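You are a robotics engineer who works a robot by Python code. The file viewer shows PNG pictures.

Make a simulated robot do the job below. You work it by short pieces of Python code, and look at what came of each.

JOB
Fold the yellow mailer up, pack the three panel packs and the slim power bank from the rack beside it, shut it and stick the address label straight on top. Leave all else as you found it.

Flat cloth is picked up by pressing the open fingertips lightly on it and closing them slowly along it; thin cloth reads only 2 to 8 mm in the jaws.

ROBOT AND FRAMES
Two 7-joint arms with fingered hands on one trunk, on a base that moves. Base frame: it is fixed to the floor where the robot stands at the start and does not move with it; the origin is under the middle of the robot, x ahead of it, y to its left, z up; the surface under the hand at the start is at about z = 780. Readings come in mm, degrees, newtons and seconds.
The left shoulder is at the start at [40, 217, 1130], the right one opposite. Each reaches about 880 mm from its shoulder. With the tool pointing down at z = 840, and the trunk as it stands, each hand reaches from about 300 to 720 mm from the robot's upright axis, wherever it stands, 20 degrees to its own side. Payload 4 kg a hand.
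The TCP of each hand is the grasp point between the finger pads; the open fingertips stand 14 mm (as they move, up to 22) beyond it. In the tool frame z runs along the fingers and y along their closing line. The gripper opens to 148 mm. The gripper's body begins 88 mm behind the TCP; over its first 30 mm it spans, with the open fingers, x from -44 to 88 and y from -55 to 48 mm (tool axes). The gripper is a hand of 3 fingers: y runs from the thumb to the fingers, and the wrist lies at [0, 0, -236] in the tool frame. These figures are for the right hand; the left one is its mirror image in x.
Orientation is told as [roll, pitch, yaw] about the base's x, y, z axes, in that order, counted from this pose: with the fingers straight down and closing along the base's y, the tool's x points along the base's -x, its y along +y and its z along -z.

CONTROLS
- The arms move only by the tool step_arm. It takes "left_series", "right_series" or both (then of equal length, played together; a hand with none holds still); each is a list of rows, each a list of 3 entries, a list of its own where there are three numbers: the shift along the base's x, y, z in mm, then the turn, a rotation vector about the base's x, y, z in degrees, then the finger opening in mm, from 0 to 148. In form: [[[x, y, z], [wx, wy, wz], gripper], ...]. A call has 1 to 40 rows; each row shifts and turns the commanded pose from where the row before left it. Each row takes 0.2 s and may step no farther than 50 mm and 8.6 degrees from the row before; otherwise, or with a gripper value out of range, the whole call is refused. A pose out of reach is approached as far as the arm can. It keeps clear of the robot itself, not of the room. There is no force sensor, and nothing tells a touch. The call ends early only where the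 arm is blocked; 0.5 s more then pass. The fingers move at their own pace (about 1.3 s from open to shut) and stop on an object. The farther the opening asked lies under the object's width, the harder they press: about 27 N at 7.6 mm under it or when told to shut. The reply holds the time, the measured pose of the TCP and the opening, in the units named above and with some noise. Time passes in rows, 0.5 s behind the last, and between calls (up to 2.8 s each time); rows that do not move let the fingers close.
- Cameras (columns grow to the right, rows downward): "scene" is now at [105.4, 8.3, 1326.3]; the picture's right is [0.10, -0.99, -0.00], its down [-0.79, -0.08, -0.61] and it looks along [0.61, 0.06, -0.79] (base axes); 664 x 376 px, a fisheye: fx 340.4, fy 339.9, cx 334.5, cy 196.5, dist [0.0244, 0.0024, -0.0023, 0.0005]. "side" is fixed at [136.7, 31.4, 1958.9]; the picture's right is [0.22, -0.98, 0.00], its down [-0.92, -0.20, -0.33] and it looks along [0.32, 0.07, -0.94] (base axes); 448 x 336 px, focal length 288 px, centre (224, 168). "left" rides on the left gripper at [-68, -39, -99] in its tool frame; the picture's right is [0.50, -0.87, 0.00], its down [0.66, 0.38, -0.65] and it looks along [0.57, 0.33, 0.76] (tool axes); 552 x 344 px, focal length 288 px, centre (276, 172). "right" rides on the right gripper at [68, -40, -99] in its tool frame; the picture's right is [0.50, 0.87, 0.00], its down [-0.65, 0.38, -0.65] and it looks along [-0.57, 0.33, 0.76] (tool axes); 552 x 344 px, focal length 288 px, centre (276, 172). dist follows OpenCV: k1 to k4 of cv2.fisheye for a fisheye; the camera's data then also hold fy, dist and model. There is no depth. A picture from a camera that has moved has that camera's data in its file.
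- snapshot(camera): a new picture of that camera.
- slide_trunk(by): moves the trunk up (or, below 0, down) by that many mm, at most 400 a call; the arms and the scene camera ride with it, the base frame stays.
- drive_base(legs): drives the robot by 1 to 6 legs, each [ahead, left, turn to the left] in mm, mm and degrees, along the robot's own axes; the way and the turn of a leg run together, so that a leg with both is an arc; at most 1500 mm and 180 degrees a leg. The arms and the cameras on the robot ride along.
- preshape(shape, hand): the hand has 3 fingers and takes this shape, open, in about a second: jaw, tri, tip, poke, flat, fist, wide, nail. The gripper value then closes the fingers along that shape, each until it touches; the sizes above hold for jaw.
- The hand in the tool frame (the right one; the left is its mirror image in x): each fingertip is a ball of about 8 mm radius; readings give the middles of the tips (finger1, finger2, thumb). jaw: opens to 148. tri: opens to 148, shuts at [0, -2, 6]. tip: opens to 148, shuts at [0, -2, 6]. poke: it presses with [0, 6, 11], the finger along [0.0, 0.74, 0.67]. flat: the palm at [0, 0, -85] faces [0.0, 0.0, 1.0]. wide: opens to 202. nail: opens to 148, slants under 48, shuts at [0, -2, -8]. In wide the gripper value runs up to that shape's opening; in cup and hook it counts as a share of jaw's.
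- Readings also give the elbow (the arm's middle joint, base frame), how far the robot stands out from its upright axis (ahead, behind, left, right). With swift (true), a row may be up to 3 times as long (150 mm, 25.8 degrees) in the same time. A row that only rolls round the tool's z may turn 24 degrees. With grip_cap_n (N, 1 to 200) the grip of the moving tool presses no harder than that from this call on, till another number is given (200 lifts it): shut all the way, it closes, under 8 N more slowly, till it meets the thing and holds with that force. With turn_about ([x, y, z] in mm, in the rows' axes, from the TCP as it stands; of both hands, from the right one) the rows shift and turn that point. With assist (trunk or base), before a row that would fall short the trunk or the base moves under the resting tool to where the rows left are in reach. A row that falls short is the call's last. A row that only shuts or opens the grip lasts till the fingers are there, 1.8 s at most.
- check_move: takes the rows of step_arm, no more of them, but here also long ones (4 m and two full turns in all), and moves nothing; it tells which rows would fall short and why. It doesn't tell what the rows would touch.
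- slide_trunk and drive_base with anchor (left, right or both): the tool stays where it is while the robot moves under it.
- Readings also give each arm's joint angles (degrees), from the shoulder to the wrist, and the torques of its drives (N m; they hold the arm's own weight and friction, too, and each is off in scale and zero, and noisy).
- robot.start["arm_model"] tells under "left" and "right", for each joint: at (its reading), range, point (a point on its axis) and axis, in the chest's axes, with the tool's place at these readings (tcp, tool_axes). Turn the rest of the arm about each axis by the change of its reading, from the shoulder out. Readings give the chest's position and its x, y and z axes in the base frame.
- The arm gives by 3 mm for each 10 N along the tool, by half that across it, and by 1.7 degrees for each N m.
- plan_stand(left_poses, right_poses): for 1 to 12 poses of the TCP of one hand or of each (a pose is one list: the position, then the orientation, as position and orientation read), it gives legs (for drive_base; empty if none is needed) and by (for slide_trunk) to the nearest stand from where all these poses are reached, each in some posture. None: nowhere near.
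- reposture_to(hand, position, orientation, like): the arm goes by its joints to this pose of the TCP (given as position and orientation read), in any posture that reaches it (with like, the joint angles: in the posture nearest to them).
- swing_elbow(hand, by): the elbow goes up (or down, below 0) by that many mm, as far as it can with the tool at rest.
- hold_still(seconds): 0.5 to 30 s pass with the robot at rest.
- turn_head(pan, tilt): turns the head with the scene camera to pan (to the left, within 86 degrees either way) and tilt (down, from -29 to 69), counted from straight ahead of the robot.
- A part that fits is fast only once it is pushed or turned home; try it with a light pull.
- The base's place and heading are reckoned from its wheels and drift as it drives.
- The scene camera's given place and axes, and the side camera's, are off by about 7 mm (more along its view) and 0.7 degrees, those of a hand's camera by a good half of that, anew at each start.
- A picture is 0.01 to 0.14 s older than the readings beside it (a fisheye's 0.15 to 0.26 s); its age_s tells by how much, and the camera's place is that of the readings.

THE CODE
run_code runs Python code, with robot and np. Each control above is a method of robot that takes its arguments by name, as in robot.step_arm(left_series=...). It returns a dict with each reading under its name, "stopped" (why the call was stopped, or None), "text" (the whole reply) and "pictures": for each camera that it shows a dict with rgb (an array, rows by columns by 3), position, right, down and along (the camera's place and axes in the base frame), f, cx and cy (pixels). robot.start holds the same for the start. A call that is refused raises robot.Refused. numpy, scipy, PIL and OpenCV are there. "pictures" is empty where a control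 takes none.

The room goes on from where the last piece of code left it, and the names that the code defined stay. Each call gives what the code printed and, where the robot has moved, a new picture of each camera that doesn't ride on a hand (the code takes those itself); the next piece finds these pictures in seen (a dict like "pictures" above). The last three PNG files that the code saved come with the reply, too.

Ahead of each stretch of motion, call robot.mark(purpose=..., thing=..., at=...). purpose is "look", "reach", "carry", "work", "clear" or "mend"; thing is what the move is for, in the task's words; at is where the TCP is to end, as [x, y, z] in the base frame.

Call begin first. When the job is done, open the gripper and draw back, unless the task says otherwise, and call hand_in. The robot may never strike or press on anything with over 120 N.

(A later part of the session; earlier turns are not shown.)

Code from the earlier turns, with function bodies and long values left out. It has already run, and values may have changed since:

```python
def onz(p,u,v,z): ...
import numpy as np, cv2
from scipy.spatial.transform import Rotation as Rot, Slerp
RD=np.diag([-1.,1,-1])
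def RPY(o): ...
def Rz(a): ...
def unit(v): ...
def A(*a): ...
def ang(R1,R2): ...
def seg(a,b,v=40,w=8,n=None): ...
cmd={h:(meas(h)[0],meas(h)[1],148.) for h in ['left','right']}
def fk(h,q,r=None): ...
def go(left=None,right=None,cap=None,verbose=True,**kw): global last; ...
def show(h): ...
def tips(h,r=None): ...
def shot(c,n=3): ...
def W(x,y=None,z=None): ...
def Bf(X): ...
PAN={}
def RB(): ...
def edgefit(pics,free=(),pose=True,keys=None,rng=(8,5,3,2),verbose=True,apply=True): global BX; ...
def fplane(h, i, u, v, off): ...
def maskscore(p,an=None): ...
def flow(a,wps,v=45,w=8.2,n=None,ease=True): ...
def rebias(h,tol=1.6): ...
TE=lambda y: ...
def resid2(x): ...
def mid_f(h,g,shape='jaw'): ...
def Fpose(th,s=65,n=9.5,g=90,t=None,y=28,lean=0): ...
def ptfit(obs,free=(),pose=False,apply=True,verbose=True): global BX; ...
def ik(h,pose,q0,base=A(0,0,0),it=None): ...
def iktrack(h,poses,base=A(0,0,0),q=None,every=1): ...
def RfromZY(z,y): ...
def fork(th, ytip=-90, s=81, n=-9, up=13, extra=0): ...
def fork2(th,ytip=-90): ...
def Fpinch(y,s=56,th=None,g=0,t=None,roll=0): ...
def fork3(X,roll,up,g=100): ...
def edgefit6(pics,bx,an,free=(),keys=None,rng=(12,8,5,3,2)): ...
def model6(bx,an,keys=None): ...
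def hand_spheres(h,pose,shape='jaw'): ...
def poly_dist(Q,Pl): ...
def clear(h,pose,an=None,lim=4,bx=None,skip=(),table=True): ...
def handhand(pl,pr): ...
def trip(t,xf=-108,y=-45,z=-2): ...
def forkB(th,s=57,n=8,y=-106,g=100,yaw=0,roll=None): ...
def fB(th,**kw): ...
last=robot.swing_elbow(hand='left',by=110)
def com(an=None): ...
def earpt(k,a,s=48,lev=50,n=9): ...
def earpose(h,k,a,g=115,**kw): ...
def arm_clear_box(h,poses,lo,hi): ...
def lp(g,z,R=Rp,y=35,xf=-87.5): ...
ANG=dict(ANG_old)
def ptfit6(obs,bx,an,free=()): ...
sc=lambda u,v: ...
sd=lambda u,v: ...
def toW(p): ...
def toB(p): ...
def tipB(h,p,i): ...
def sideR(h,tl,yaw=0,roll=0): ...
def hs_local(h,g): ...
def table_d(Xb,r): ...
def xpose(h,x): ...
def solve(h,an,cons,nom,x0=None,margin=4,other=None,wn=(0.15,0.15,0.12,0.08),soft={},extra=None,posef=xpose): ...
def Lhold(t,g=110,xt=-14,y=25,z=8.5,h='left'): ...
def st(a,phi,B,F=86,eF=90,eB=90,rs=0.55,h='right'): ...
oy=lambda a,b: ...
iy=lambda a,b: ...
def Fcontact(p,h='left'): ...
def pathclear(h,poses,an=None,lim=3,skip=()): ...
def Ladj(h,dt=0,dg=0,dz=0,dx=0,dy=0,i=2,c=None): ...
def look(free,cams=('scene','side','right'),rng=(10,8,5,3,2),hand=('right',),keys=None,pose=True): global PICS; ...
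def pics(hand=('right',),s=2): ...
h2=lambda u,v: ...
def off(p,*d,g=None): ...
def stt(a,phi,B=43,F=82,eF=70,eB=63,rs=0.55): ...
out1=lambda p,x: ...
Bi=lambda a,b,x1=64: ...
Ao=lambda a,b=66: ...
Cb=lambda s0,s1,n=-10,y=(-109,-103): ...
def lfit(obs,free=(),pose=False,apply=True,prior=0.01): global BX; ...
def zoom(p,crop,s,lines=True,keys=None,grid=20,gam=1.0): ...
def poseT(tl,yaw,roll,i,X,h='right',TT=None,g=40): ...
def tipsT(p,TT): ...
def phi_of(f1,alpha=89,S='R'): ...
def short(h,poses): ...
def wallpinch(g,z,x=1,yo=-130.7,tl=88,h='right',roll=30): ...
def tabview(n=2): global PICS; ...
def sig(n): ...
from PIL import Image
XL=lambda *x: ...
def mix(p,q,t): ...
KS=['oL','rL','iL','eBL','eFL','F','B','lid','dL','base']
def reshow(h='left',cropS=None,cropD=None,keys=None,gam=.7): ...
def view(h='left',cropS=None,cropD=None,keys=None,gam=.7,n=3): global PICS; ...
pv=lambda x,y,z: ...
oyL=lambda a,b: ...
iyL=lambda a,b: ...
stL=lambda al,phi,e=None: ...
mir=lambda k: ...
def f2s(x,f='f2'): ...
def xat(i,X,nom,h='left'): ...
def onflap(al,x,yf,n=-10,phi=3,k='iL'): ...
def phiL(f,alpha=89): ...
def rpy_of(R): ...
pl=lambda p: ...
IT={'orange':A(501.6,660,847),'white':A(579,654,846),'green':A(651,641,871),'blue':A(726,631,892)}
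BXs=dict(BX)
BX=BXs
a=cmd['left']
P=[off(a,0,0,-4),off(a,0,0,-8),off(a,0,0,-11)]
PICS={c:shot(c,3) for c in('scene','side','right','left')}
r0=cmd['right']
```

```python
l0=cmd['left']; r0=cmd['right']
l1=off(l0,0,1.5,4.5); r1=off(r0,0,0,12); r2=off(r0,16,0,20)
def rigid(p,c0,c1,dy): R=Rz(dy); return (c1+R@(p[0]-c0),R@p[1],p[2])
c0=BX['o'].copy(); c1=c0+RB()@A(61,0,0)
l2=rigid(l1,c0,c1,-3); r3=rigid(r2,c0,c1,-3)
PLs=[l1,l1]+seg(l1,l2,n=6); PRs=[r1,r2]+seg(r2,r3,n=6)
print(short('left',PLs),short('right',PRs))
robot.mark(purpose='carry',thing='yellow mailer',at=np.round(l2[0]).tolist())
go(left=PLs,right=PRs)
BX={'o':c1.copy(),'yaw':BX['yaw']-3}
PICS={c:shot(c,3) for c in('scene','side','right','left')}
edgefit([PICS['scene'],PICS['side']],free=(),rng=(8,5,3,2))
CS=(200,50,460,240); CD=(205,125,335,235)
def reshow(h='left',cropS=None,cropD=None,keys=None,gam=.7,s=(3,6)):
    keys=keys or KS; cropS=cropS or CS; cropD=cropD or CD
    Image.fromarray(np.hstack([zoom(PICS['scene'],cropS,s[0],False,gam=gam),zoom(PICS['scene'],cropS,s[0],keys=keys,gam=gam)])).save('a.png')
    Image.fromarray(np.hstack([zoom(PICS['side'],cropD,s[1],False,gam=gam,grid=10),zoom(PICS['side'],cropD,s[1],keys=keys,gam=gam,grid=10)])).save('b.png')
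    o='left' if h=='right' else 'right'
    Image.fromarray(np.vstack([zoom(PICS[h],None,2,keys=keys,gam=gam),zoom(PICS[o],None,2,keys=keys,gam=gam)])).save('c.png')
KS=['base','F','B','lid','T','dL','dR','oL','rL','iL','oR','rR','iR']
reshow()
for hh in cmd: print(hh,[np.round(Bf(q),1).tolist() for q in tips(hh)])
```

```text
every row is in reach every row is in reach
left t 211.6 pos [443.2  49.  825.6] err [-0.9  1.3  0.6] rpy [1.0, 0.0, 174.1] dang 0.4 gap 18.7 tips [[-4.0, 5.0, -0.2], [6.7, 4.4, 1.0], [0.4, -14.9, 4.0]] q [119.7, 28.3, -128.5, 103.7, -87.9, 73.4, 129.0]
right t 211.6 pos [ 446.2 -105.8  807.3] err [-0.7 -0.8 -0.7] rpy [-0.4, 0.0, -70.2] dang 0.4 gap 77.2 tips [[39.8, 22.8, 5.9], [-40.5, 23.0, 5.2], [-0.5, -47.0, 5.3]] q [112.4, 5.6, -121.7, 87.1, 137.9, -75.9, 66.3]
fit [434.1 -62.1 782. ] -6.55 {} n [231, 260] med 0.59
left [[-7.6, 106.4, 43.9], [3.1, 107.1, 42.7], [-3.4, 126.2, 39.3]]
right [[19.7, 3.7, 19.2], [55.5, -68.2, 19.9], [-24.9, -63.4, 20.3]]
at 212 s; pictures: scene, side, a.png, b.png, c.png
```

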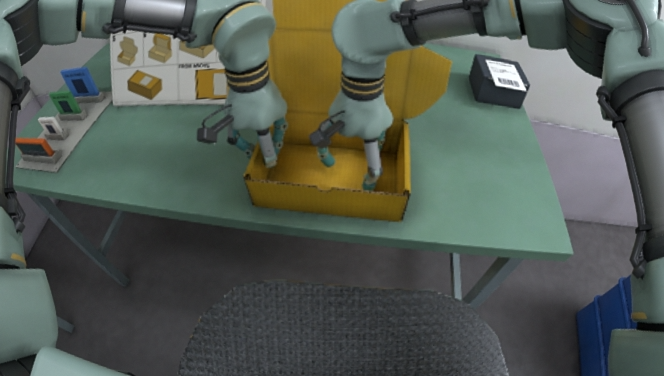

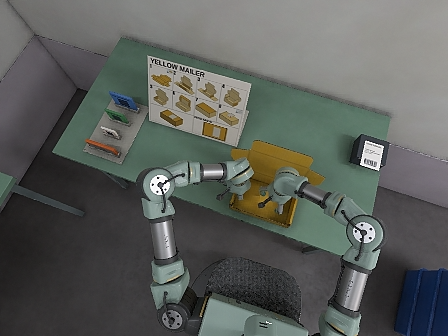

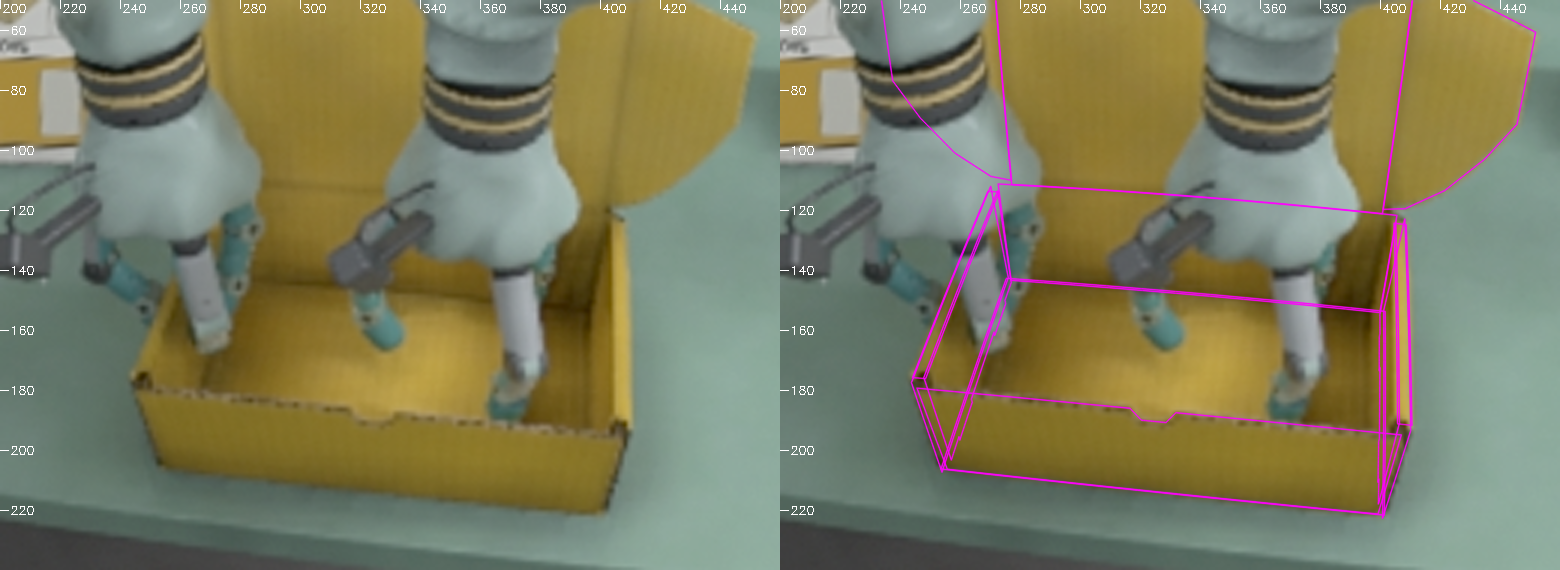

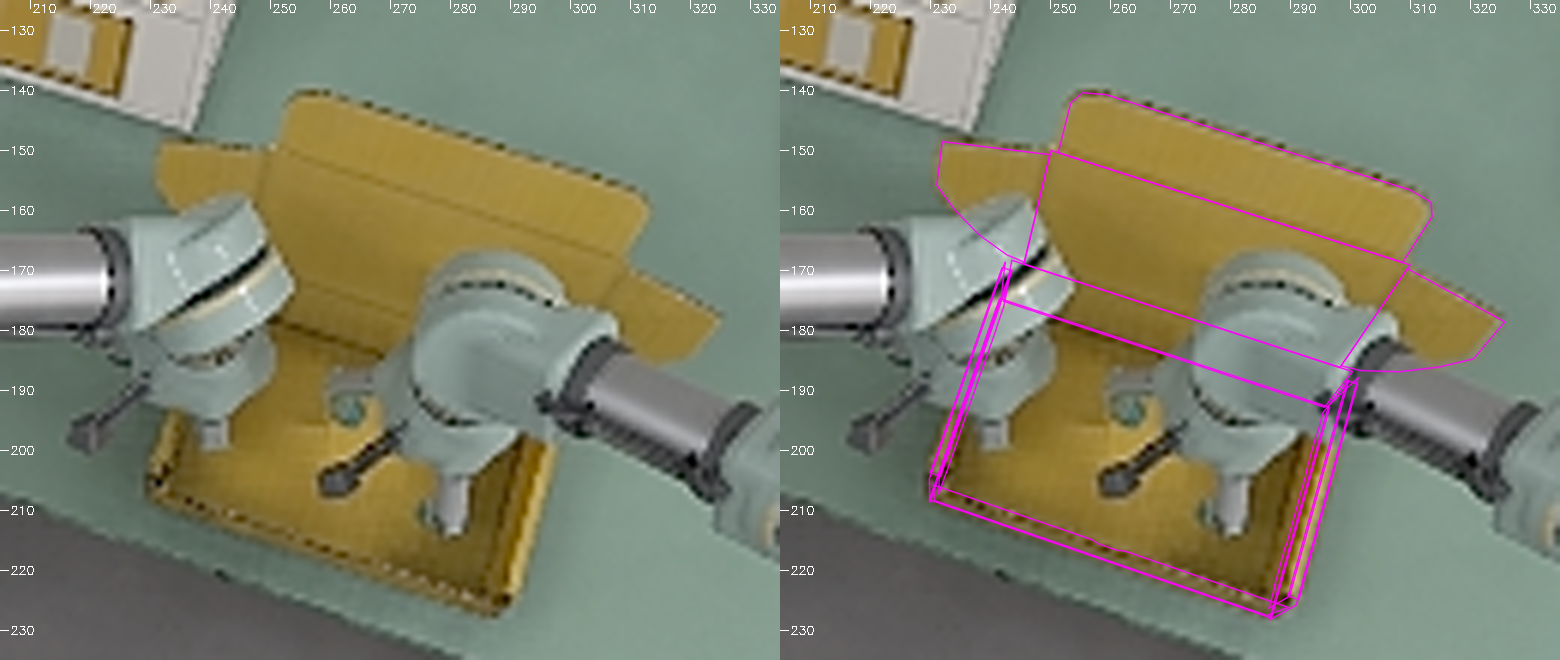

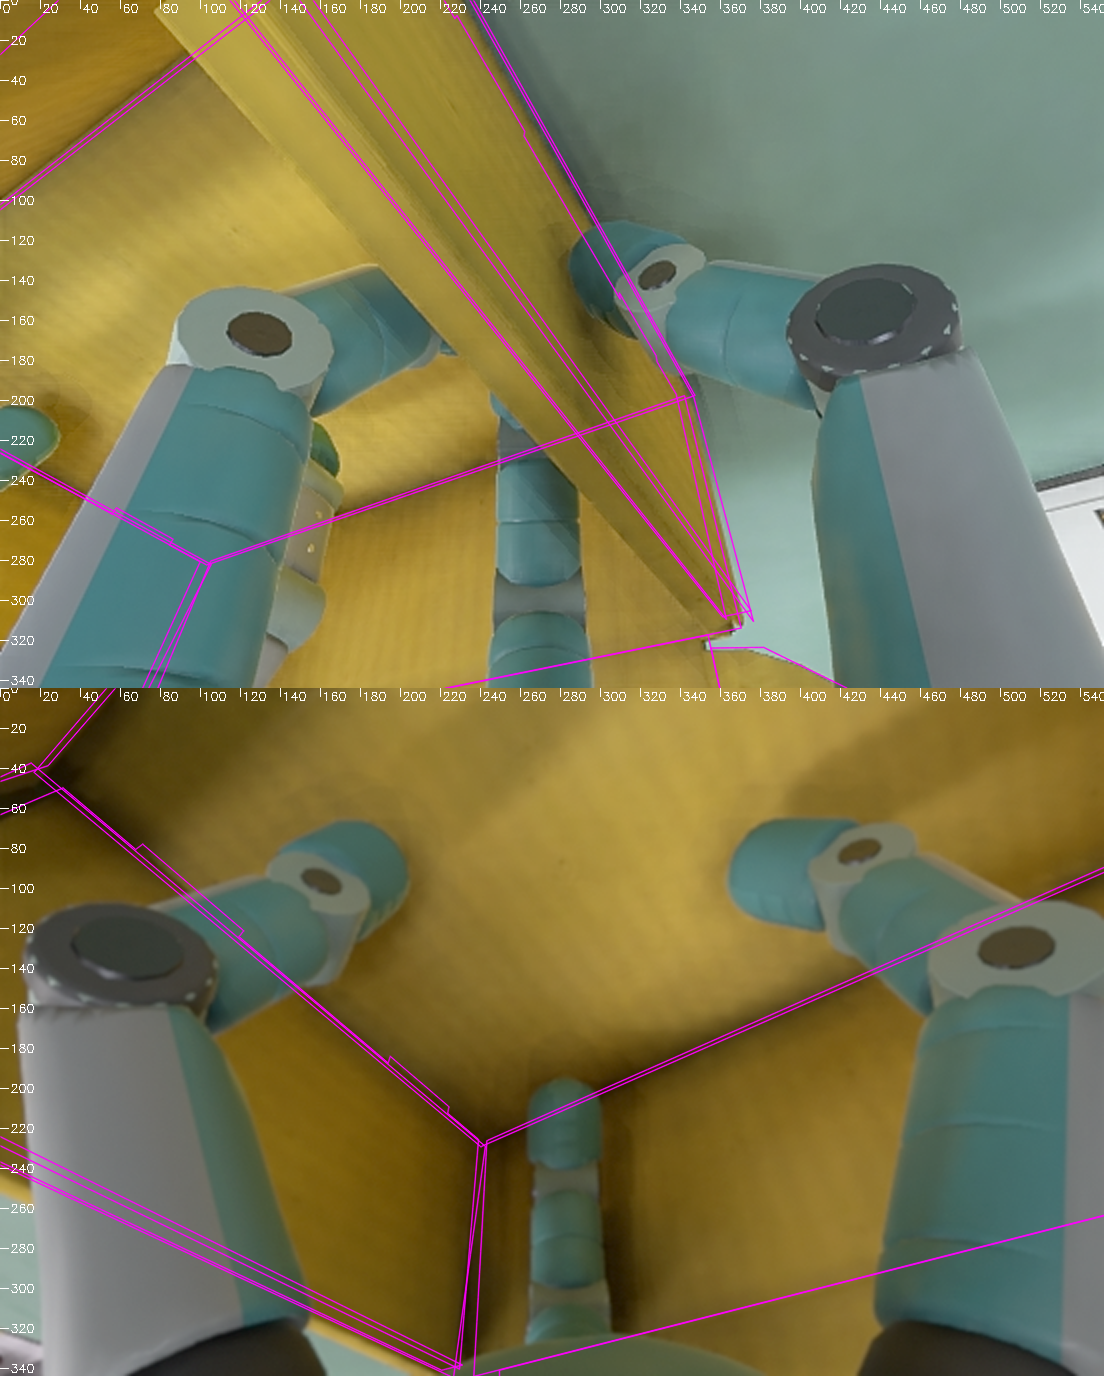

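```python
l0=cmd['left']
P=[off(l0,0,0,0,g=32),off(l0,0,-1,4,g=52)]
robot.mark(purpose='clear',thing='yellow mailer, left side wall',at=np.round(P[-1][0]).tolist())
go(left=P)
view()
```

```text
left t 213.3 pos [443.1  48.7 829.7] err [-0.9  2.   0.7] rpy [1.0, 0.0, 174.2] dang 0.5 gap 52.9 tips [[-29.1, 16.4, 5.8], [28.2, 17.0, 5.0], [0.2, -34.0, 5.8]] q [120.0, 28.3, -128.3, 103.5, -87.5, 73.8, 128.7]
left [[-32.6, 94.2, 42.2], [24.7, 94.4, 43.0], [-4.0, 145.0, 41.3]]
right [[19.8, 3.8, 19.2], [55.6, -68.0, 19.9], [-24.8, -63.3, 20.3]]
at 213 s; pictures: scene, side, a.png, b.png, c.png
```

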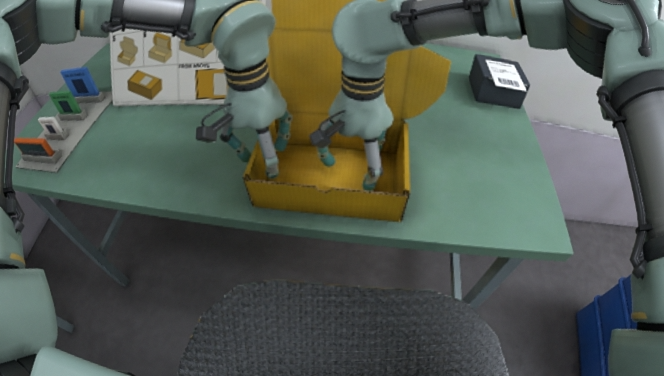

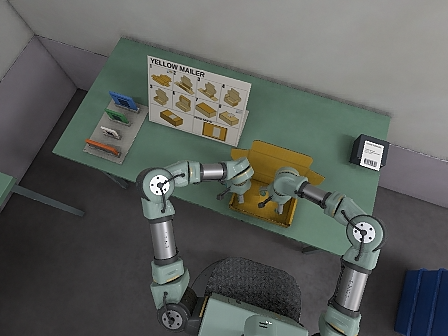

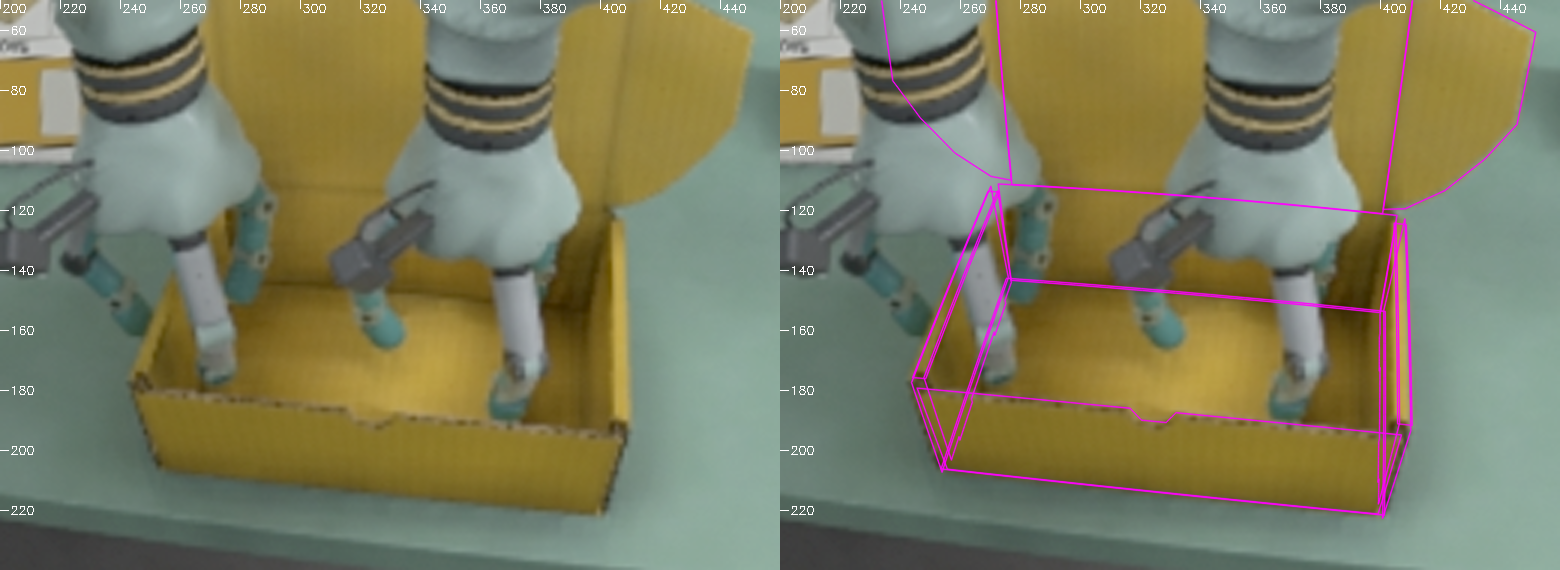

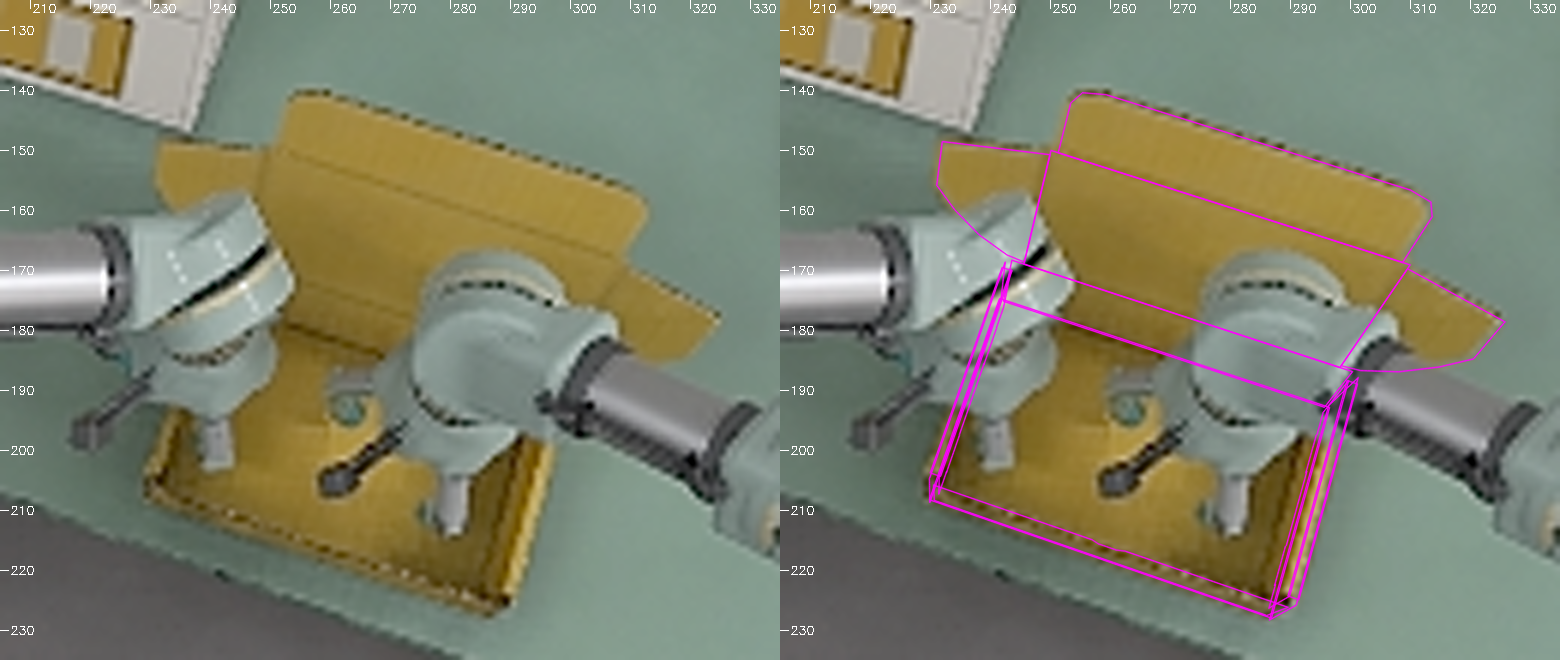

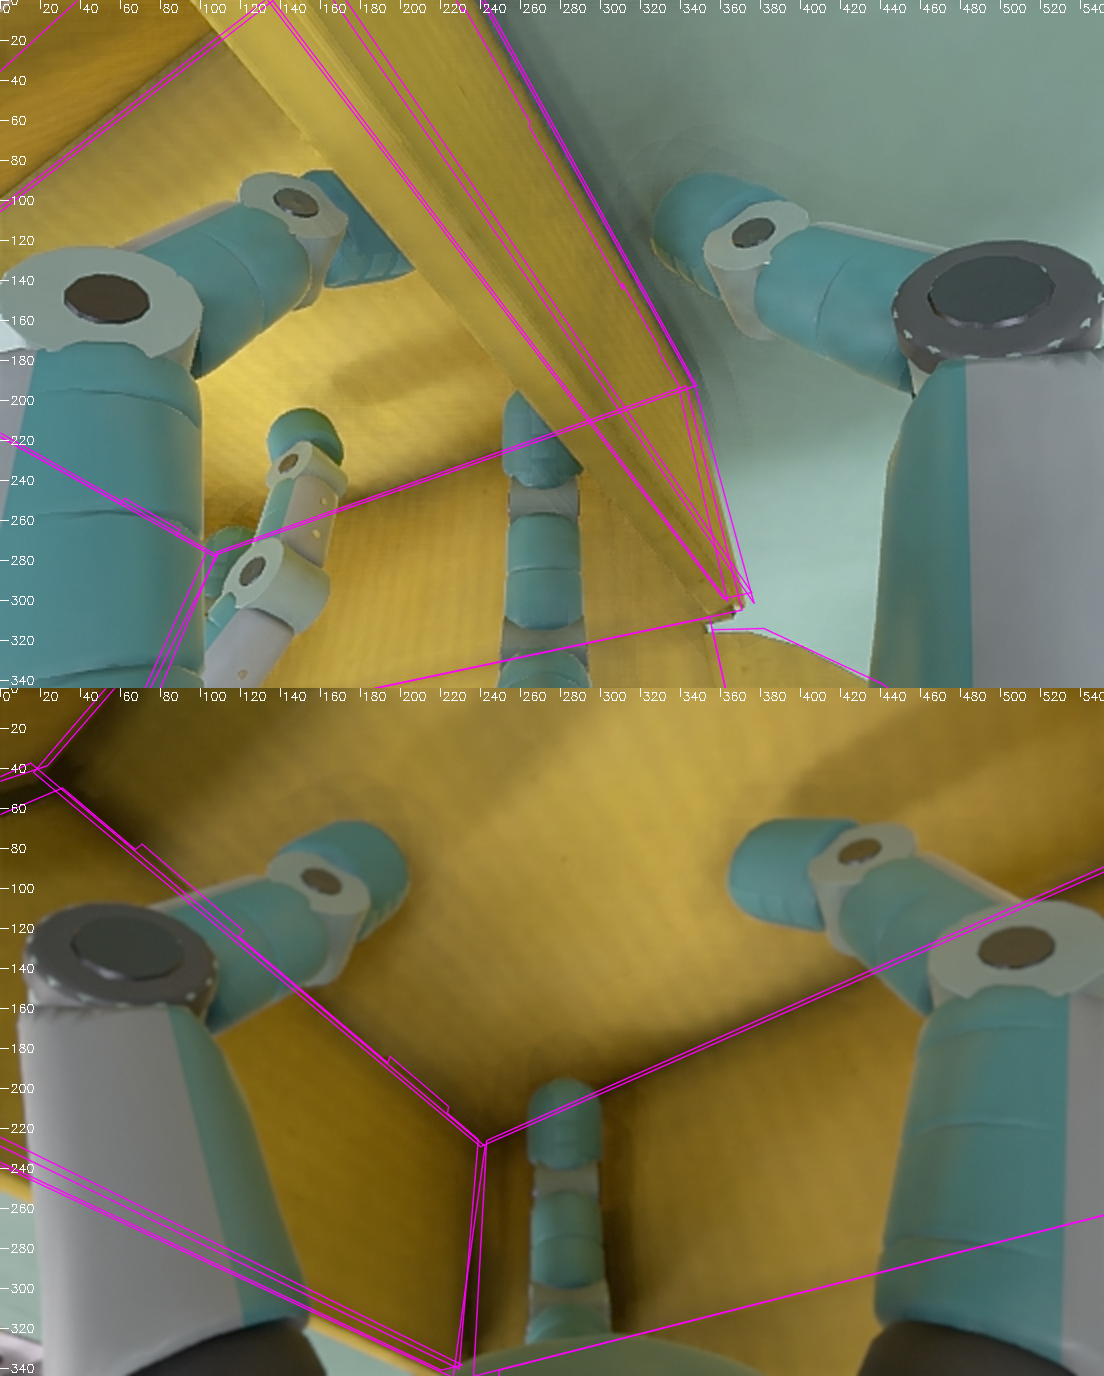

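```python
ANG.update({'oL':90,'rL':90,'iL':90,'eFL':90,'eBL':90})
lift=off(cmd['left'],-5,15,75)
for base in (A(150,330,0),A(170,290,0),A(130,370,0)):
  for ty in (90,-90):
    print(base,ty)
    Rk=Rz(-6+ty)@RD; g=40
    q=np.array(last['left_joint angles'])
    box=XL(15,-10,60,38,0,-30,g); over=XL(15,-30,170,55,0,-30,g); mid=(A(480,330,990),Slerp([0,1],Rot.from_matrix(np.array([over[1],Rk])))(.6).as_matrix(),g)
    seqs=[('box',[over,box]),('blue up',[over,mid,(IT['blue']+A(0,0,35),Rk,g)]),('blue',[(IT['blue']+A(0,0,-8),Rk,g)]),('orange',[(IT['orange']+A(0,0,60),Rk,g),(IT['orange']+A(0,0,-8),Rk,g)])]
    a=(lift[0]+base,lift[1],g)
    for nm,w in seqs:
        P=flow(a,w,v=60,w=12); tr=iktrack('left',P,base=base,q=q); q=tr[-1][0]; a=P[-1]
        print('   ',nm,np.round(q).astype(int),'maxerr %.1f'%max(t[1] for t in tr),'elbow',np.round(tr[-1][2][3]).astype(int),'j6min %.0f'%min(t[0][5] for t in tr))
```

```text
[150. 330.   0.] 90
    box [ 113  -14 -124   94  -55    0  170] maxerr 0.0 elbow [ 468  338 1149] j6min -0
    blue up [ 119   34 -136   48  -86  104  -32] maxerr 0.0 elbow [ 447  640 1162] j6min 20
    blue [ 116   36 -135   52  -86   98  -27] maxerr 0.0 elbow [ 448  651 1143] j6min 98
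    orange [ 142   73 -145  115 -109   97    3] maxerr 0.0 elbow [ 268  809 1113] j6min 95
[150. 330.   0.] -90
    box [ 113  -14 -124   94  -55    0  170] maxerr 0.0 elbow [ 468  338 1149] j6min -0
    blue up [ 121   32 -145   48  -77  101  147] maxerr 26.7 elbow [ 447  631 1173] j6min 20
    blue [ 118   34 -144   52  -77   94  153] maxerr 0.0 elbow [ 449  641 1155] j6min 94
    orange [  76   78  -65  115 -133  127  170] maxerr 3.7 elbow [ 277  816 1018] j6min 90
[170. 290.   0.] 90
    box [ 119  -12 -130  105  -45  -12  169] maxerr 0.0 elbow [ 477  309 1184] j6min -12
    blue up [ 122   39 -140   52  -86  103  -34] maxerr 0.0 elbow [ 447  628 1168] j6min 9
    blue [ 119   41 -138   55  -85   97  -29] maxerr 0.0 elbow [ 448  638 1149] j6min 97
    orange [ 148   82 -145  114 -118  108   -8] maxerr 0.0 elbow [ 253  787 1075] j6min 95
[170. 290.   0.] -90
    box [ 119  -12 -130  105  -45  -12  169] maxerr 0.0 elbow [ 477  309 1184] j6min -12
    blue up [ 123   38 -145   52  -80  101  146] maxerr 27.3 elbow [ 447  622 1175] j6min 9
    blue [ 120   40 -144   56  -80   94  151] maxerr 0.0 elbow [ 449  632 1156] j6min 94
    orange [ 130   84 -125  114 -122  114  170] maxerr 0.1 elbow [ 254  788 1057] j6min 92
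[130. 370.   0.] 90
    box [  86  -11  -93   82 -105   41  170] maxerr 8.6 elbow [ 473  390 1003] j6min 41
    blue up [ 113   30 -123   42  -98  111  -32] maxerr 7.6 elbow [ 448  653 1142] j6min 53
    blue [ 109   33 -121   46  -98  105  -27] maxerr 0.0 elbow [ 449  666 1121] j6min 105
    orange [ 124   70 -124  115 -112  101    8] maxerr 0.0 elbow [ 286  836 1099] j6min 101
[130. 370.   0.] -90
    box [  86  -11  -93   82 -105   41  170] maxerr 8.6 elbow [ 473  390 1003] j6min 41
    blue up [ 118   26 -145   42  -75  102  147] maxerr 24.9 elbow [ 447  635 1165] j6min 40
    blue [ 115   28 -143   46  -74   95  153] maxerr 0.0 elbow [ 449  646 1149] j6min 95
    orange [  69   70  -55  115 -141  136  170] maxerr 28.8 elbow [299 835 993] j6min 88
at 213 s; pictures: none, as the robot has not moved
```

```python
sh0=fk('left',np.array(last['left_joint angles']))[2]; print(np.round(sh0)); L1=np.linalg.norm(sh0[3]-sh0[1]); L2=np.linalg.norm(sh0[5]-sh0[3]); print(L1,L2)
def j6range(S,pose):
    Wr=pose[0]-236*pose[1][:,2]; d=Wr-S; D=np.linalg.norm(d); u=d/D
    a_=(L1**2-L2**2+D*D)/(2*D); r=np.sqrt(max(L1**2-a_**2,0)); v=unit(np.cross(A(0,0,1),u)); w=np.cross(u,v); out=[]
    for sw in (-30,0,20,40,60):
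        E=S+a_*u+r*(np.cos(np.radians(sw))*v+np.sin(np.radians(sw))*w); f=unit(Wr-E)
        out.append((int(E[2]),int(np.degrees(np.arccos(f@pose[1][:,2])))))
    return int(D),out
for S in (A(150,470,1030),A(170,420,1030),A(125,540,1030),A(200,360,1030)):
    print(S,'blue',int(np.linalg.norm(IT['blue']+A(0,0,270)-S)))
    for tl in (38,50,60):
        print('   ',tl,j6range(S,XL(15,-10,65,tl,0,-30,20)))
```

```text
[[  -7.   73. 1030.]
 [  -2.  143. 1030.]
 [  86.  188. 1078.]
 [ 307.  273. 1180.]
 [ 367.  207. 1151.]
 [ 439.   54. 1067.]
 [ 439.   53. 1012.]]
366.5344462842432 279.4272575245118
[ 150.  470. 1030.] blue 612
    38 (481, [(901, 57), (1006, 35), (1078, 19), (1142, 6), (1189, 13)])
    50 (503, [(929, 70), (1028, 49), (1096, 35), (1156, 23), (1201, 17)])
    60 (528, [(951, 81), (1042, 61), (1105, 48), (1160, 37), (1201, 30)])
[ 170.  420. 1030.] blue 609
    38 (431, [(888, 59), (1005, 35), (1085, 19), (1156, 2), (1208, 14)])
    50 (452, [(915, 73), (1028, 50), (1105, 34), (1173, 18), (1224, 9)])
    60 (476, [(936, 84), (1043, 61), (1116, 46), (1180, 32), (1228, 22)])
[ 125.  540. 1030.] blue 622
    38 (551, [(924, 53), (1007, 35), (1064, 24), (1114, 17), (1151, 19)])
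    50 (574, [(955, 66), (1028, 50), (1078, 40), (1122, 33), (1155, 30)])
    60 (600, [(983, 75), (1042, 63), (1082, 55), (1118, 48), (1144, 45)])
[ 200.  360. 1030.] blue 606
    38 (368, [(875, 63), (1003, 37), (1091, 21), (1168, 9), (1225, 18)])
    50 (387, [(902, 77), (1028, 51), (1114, 33), (1190, 15), (1246, 2)])
    60 (411, [(922, 87), (1044, 62), (1127, 45), (1200, 28), (1254, 13)])
at 213 s; pictures: none, as the robot has not moved
```

```python
sc=PICS['scene']; 
for nm,uv in (('left leg foot',(128,284)),('other table foot',(72,330)),('right leg foot',(458,300)),('base front',(330,282))): print(nm,np.round(onz(sc,*uv,0 if 'foot' in nm else 300)))
Image.fromarray(zoom(PICS['side'],(0,100,330,336),4,False,gam=.6,grid=20)).save('b.png')
l0=cmd['left']; r0=cmd['right']
lp=XL(-25,190,165,90,0,-30,56)
PLs=flow(l0,[off(l0,0,0,50,g=54),off(l0,-8,15,85,g=56),lp],v=40)
rp=toW(xpose('right',A(-15,-255,185,65,0,30,70)))
PRs=flow(r0,[off(r0,-10,0,25),off(r0,-16,-8,85),toW(xpose('right',A(-5,-150,150,80,0,30,74))),rp],v=40)
n=max(len(PLs),len(PRs)); print(len(PLs),len(PRs))
print(short('left',PLs),short('right',PRs)); print(pathclear('left',PLs,lim=8),pathclear('right',PRs,lim=8))
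print([handhand(PLs[min(i,len(PLs)-1)],PRs[min(i,len(PRs)-1)])[2] for i in range(n)])
tr=iktrack('right',PRs); print(np.round(tr[-1][0]))
q=tr[-1][0]
for f in (.25,.5,.75,1): q,e,pts=ik('right',rp,q,base=A(142,357,0)*f); print(np.round(q),round(e,1),np.round(pts[3]))
```

```text
left leg foot [514. 828.   0.]
other table foot [ 261. 1064.    0.]
right leg foot [ 493. -546.   -0.]
base front [449. -51. 300.]
5 8
every row is in reach every row is in reach
{} {}
[40, 48, 100, 164, 234, 275, 314, 354]
[ 124.   52. -112.  102.  154.  -88.   42.]
[ 128.   64. -114.  102.  158.  -99.   38.] 0.0 [ 128. -528. 1134.]
[ 131.   75. -113.   97.  162. -114.   35.] 4.7 [ 113. -462. 1102.]
[ 158.   79. -144.   90.  162. -118.   24.] 24.5 [  99. -380. 1100.]
[ 162.   83. -145.   77.  162. -132.   18.] 41.7 [ 123. -295. 1080.]
at 213 s; pictures: scene, side, b.png
```

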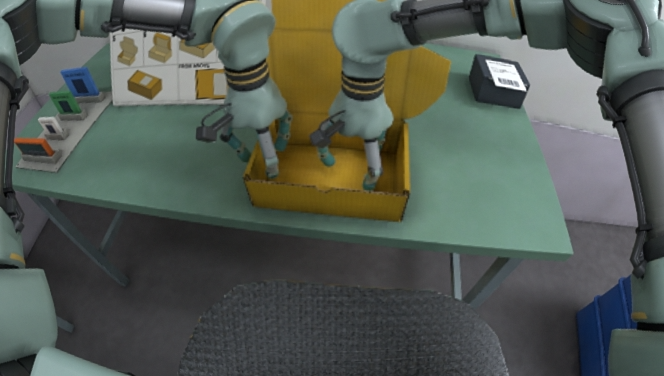

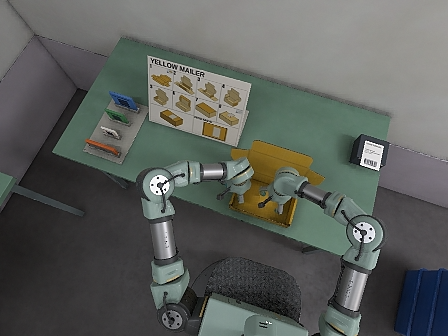

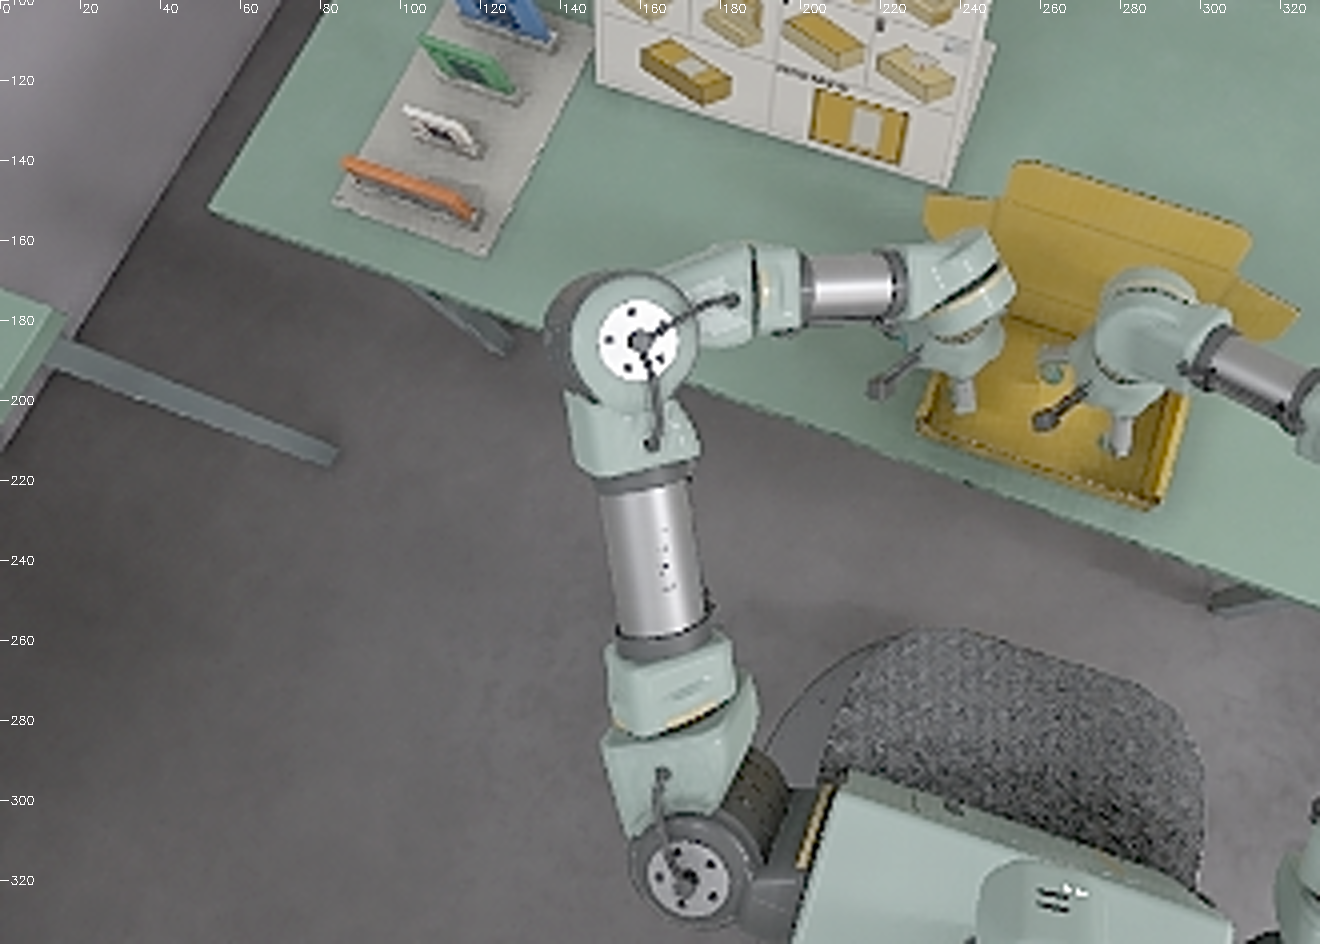

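```python
for z in (200,300,400,500,600): print(z,np.round(onz(PICS['scene'],330,282,z)),np.round(onz(PICS['side'],262,261,z)))
qf=np.array(last['right_joint angles']); qu=A(120,30,-128,110,-75,55,100)
for nm,x in (('flap start',A(75,-140,185,45,0,-18,70)),('flap end',A(45,-125,185,45,0,47,70)),('corner',A(45,-115,175,20,0,0,70)),('lid40',A(10,-115,135,20,0,-55,70))):
    p=toW(xpose('right',x))
    for q0 in (qf,qu):
        q,e,pts=ik('right',p,q0); print(nm,np.round(q).astype(int),round(e,1),np.round(pts[3]).astype(int))
```

```text
200 [493. -49. 200.] [ 227. -163.  200.]
300 [449. -51. 300.] [ 222. -152.  300.]
400 [406. -53. 400.] [ 216. -141.  400.]
500 [363. -56. 500.] [ 211. -130.  500.]
600 [319. -58. 600.] [ 206. -119.  600.]
flap start [ 97  40 -83  83 150 -83 -11] 0.0 [ 245 -523 1073]
flap start [ 116   38 -115   83  -48   67  112] 0.0 [ 231 -512 1151]
flap end [ 109   42 -101   92  154  -68   48] 0.0 [ 227 -530 1120]
flap end [ 128   34 -134   92  -27   55  170] 0.0 [ 213 -493 1208]
corner [ 78  47 -70  94 153 -62 -10] 0.0 [ 213 -556  985]
corner [ 101   48 -105   94  -28   50  117] 0.0 [ 212 -558 1072]
lid40 [ 61  47 -53 103 140 -65 -56] 0.0 [ 190 -556  918]
lid40 [ 88  52 -94 103 -40  46  71] 0.0 [ 193 -577 1022]
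at 213 s; pictures: none, as the robot has not moved
```

```python
Image.fromarray(zoom(PICS['scene'],(150,260,550,376),3,False,gam=.6,grid=20)).save('a.png')
Image.fromarray(zoom(PICS['side'],(180,245,340,336),7,False,gam=.6,grid=10)).save('b.png')
print(PICS['scene']['position'])
for z in (780,820,860,900,940):
    print(z,[np.round(onz(PICS['scene'],*uv,z)[:2]).astype(int).tolist() for uv in ((182,372),(232,288),(330,282),(440,290),(506,372))],[np.round(onz(PICS['side'],*uv,z)[:2]).astype(int).tolist() for uv in ((205,294),(225,259),(262,262),(292,277),(300,316))])
```

```text
[  45.62766495  -72.53183616 1229.08852915]
780 [[96, 133], [226, 79], [241, -62], [226, -220], [97, -302]] [[34, 88], [173, 43], [194, -100], [165, -221], [39, -269]]
820 [[91, 115], [210, 66], [223, -63], [210, -207], [93, -281]] [[37, 87], [171, 43], [192, -95], [164, -212], [43, -259]]
860 [[87, 96], [194, 52], [206, -64], [194, -194], [88, -261]] [[41, 85], [170, 42], [190, -91], [163, -204], [46, -249]]
900 [[82, 78], [178, 39], [189, -65], [178, -181], [83, -241]] [[44, 83], [169, 42], [188, -86], [163, -195], [49, -238]]
940 [[78, 60], [162, 25], [171, -66], [162, -168], [79, -220]] [[48, 81], [168, 41], [186, -82], [162, -187], [53, -228]]
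at 213 s; pictures: a.png, b.png
```

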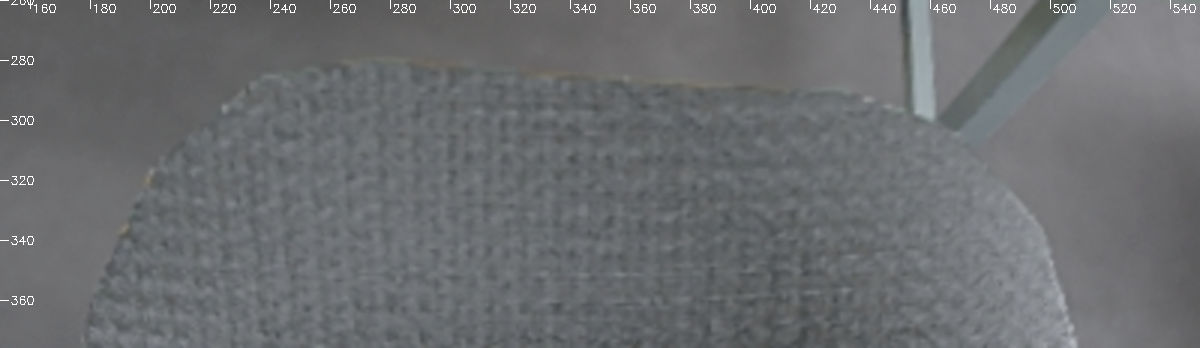

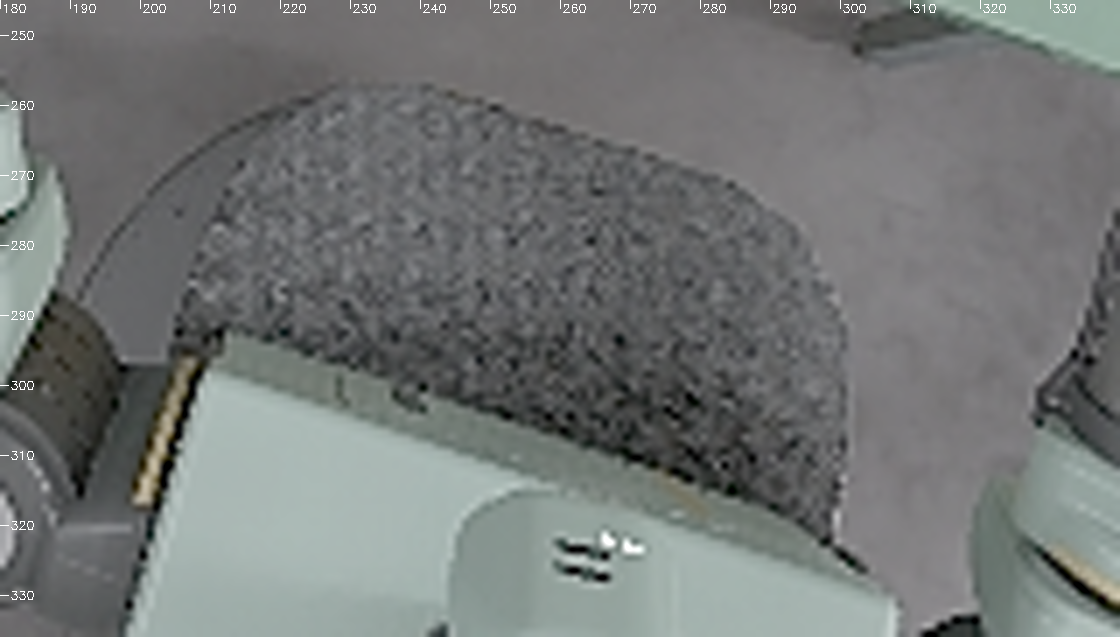

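```python
TR=A(118,411,0)
for x in (A(-15,-250,150,90,0,30,70),A(-15,-250,150,88,0,0,70),A(10,-250,120,90,0,0,70)):
    rp=toW(xpose('right',x))
    PRs=flow(r0,[off(r0,-10,0,25),off(r0,-16,-8,85),toW(xpose('right',A(-5,-140,135,90,0,25,74))),rp],v=40)
    q=iktrack('right',PRs)[-1][0]; print(x,np.round(q))
    for f in np.linspace(.125,1,8):
        q,e,pts=ik('right',rp,q,base=TR*f)
        if f in(.5,1): print('   ',np.round(q),round(e,1),np.round(pts[3]))
```

```text
[ -15. -250.  150.   90.    0.   30.   70.] [ 130.   37. -122.  104.  146.  -92.   55.]
    [ 139.   65. -130.  103.  146. -111.   41.] 0.0 [ 132. -413. 1151.]
    [ 143.   78. -130.   76.  144. -131.   15.] 0.0 [ 131. -236. 1096.]
[ -15. -250.  150.   88.    0.    0.   70.] [ 124.   40. -113.  105.  145.  -99.   30.]
    [ 131.   68. -118.  103.  148. -118.   14.] 0.0 [ 133. -420. 1127.]
    [ 133.   79. -117.   74.  146. -136.  -12.] 0.0 [ 135. -237. 1085.]
[  10. -250.  120.   90.    0.    0.   70.] [ 119.   38. -114.  100.  141.  -97.   28.]
    [ 125.   65. -118.  100.  141. -112.   11.] 0.0 [ 156. -414. 1121.]
    [ 126.   77. -116.   73.  139. -126.  -19.] 0.0 [ 153. -234. 1083.]
at 213 s; pictures: none, as the robot has not moved
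```

```python
rp=toW(xpose('right',A(0,-250,135,90,0,10,70)))
PRs=flow(r0,[off(r0,-10,0,25),off(r0,-16,-8,85),toW(xpose('right',A(-8,-140,135,90,0,22,74))),rp],v=40,n=9)
Rvl=toW(xpose('left',A(0,0,0,90,0,-30,56)))[1]
lp=(W(-25,205,185),Rz(-58)@Rvl,56.)
PLs=flow(l0,[off(l0,0,0,55,g=54),(W(-14,140,140),Rz(-17)@Rvl,56.),lp],v=40,n=9)
print(len(PLs),len(PRs),short('left',PLs),short('right',PRs)); c1,c2=pathclear('left',PLs,lim=8),pathclear('right',PRs,lim=8); print(c1,c2)
hh=[handhand(PLs[min(i,len(PLs)-1)],PRs[min(i,len(PRs)-1)])[2] for i in range(max(len(PLs),len(PRs)))]; print(hh)
assert not c1 and not c2 and min(hh)>20
robot.mark(purpose='clear',thing='yellow mailer',at=np.round(lp[0]).tolist())
go(left=PLs,right=PRs)
PICS={c:shot(c,3) for c in('scene','side','right','left')}
edgefit([PICS['scene'],PICS['side']],free=('lid','T'),rng=(5,3,2))
reshow()
```

```text
9 9 every row is in reach every row is in reach
{} {}
[42, 46, 70, 109, 149, 191, 235, 279, 323]
left t 215.7 pos [432.2 146.1 967.9] err [-0.5  1.7  0.9] rpy [0.0, -0.2, 115.9] dang 0.5 gap 56.3 tips [[-31.2, 18.4, 5.6], [30.1, 18.4, 5.6], [-0.3, -35.1, 6.4]] q [136.2, 40.3, -127.1, 100.2, -87.6, 98.3, 46.2]
right t 215.7 pos [ 405.7 -312.7  917.4] err [ 0.1 -2.3  0.4] rpy [0.0, 0.4, -46.7] dang 0.4 gap 70.9 tips [[37.1, 20.8, 6.1], [-37.6, 21.3, 6.2], [-0.3, -43.5, 6.5]] q [123.2, 38.5, -115.6, 102.7, 144.2, -97.6, 38.6]
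fit [433.9 -59.3 782. ] -6.82 {'lid': np.float64(-4.7), 'T': np.float64(-1.1)} n [234, 297] med 0.64
at 216 s; pictures: scene, side, a.png, b.png, c.png
```

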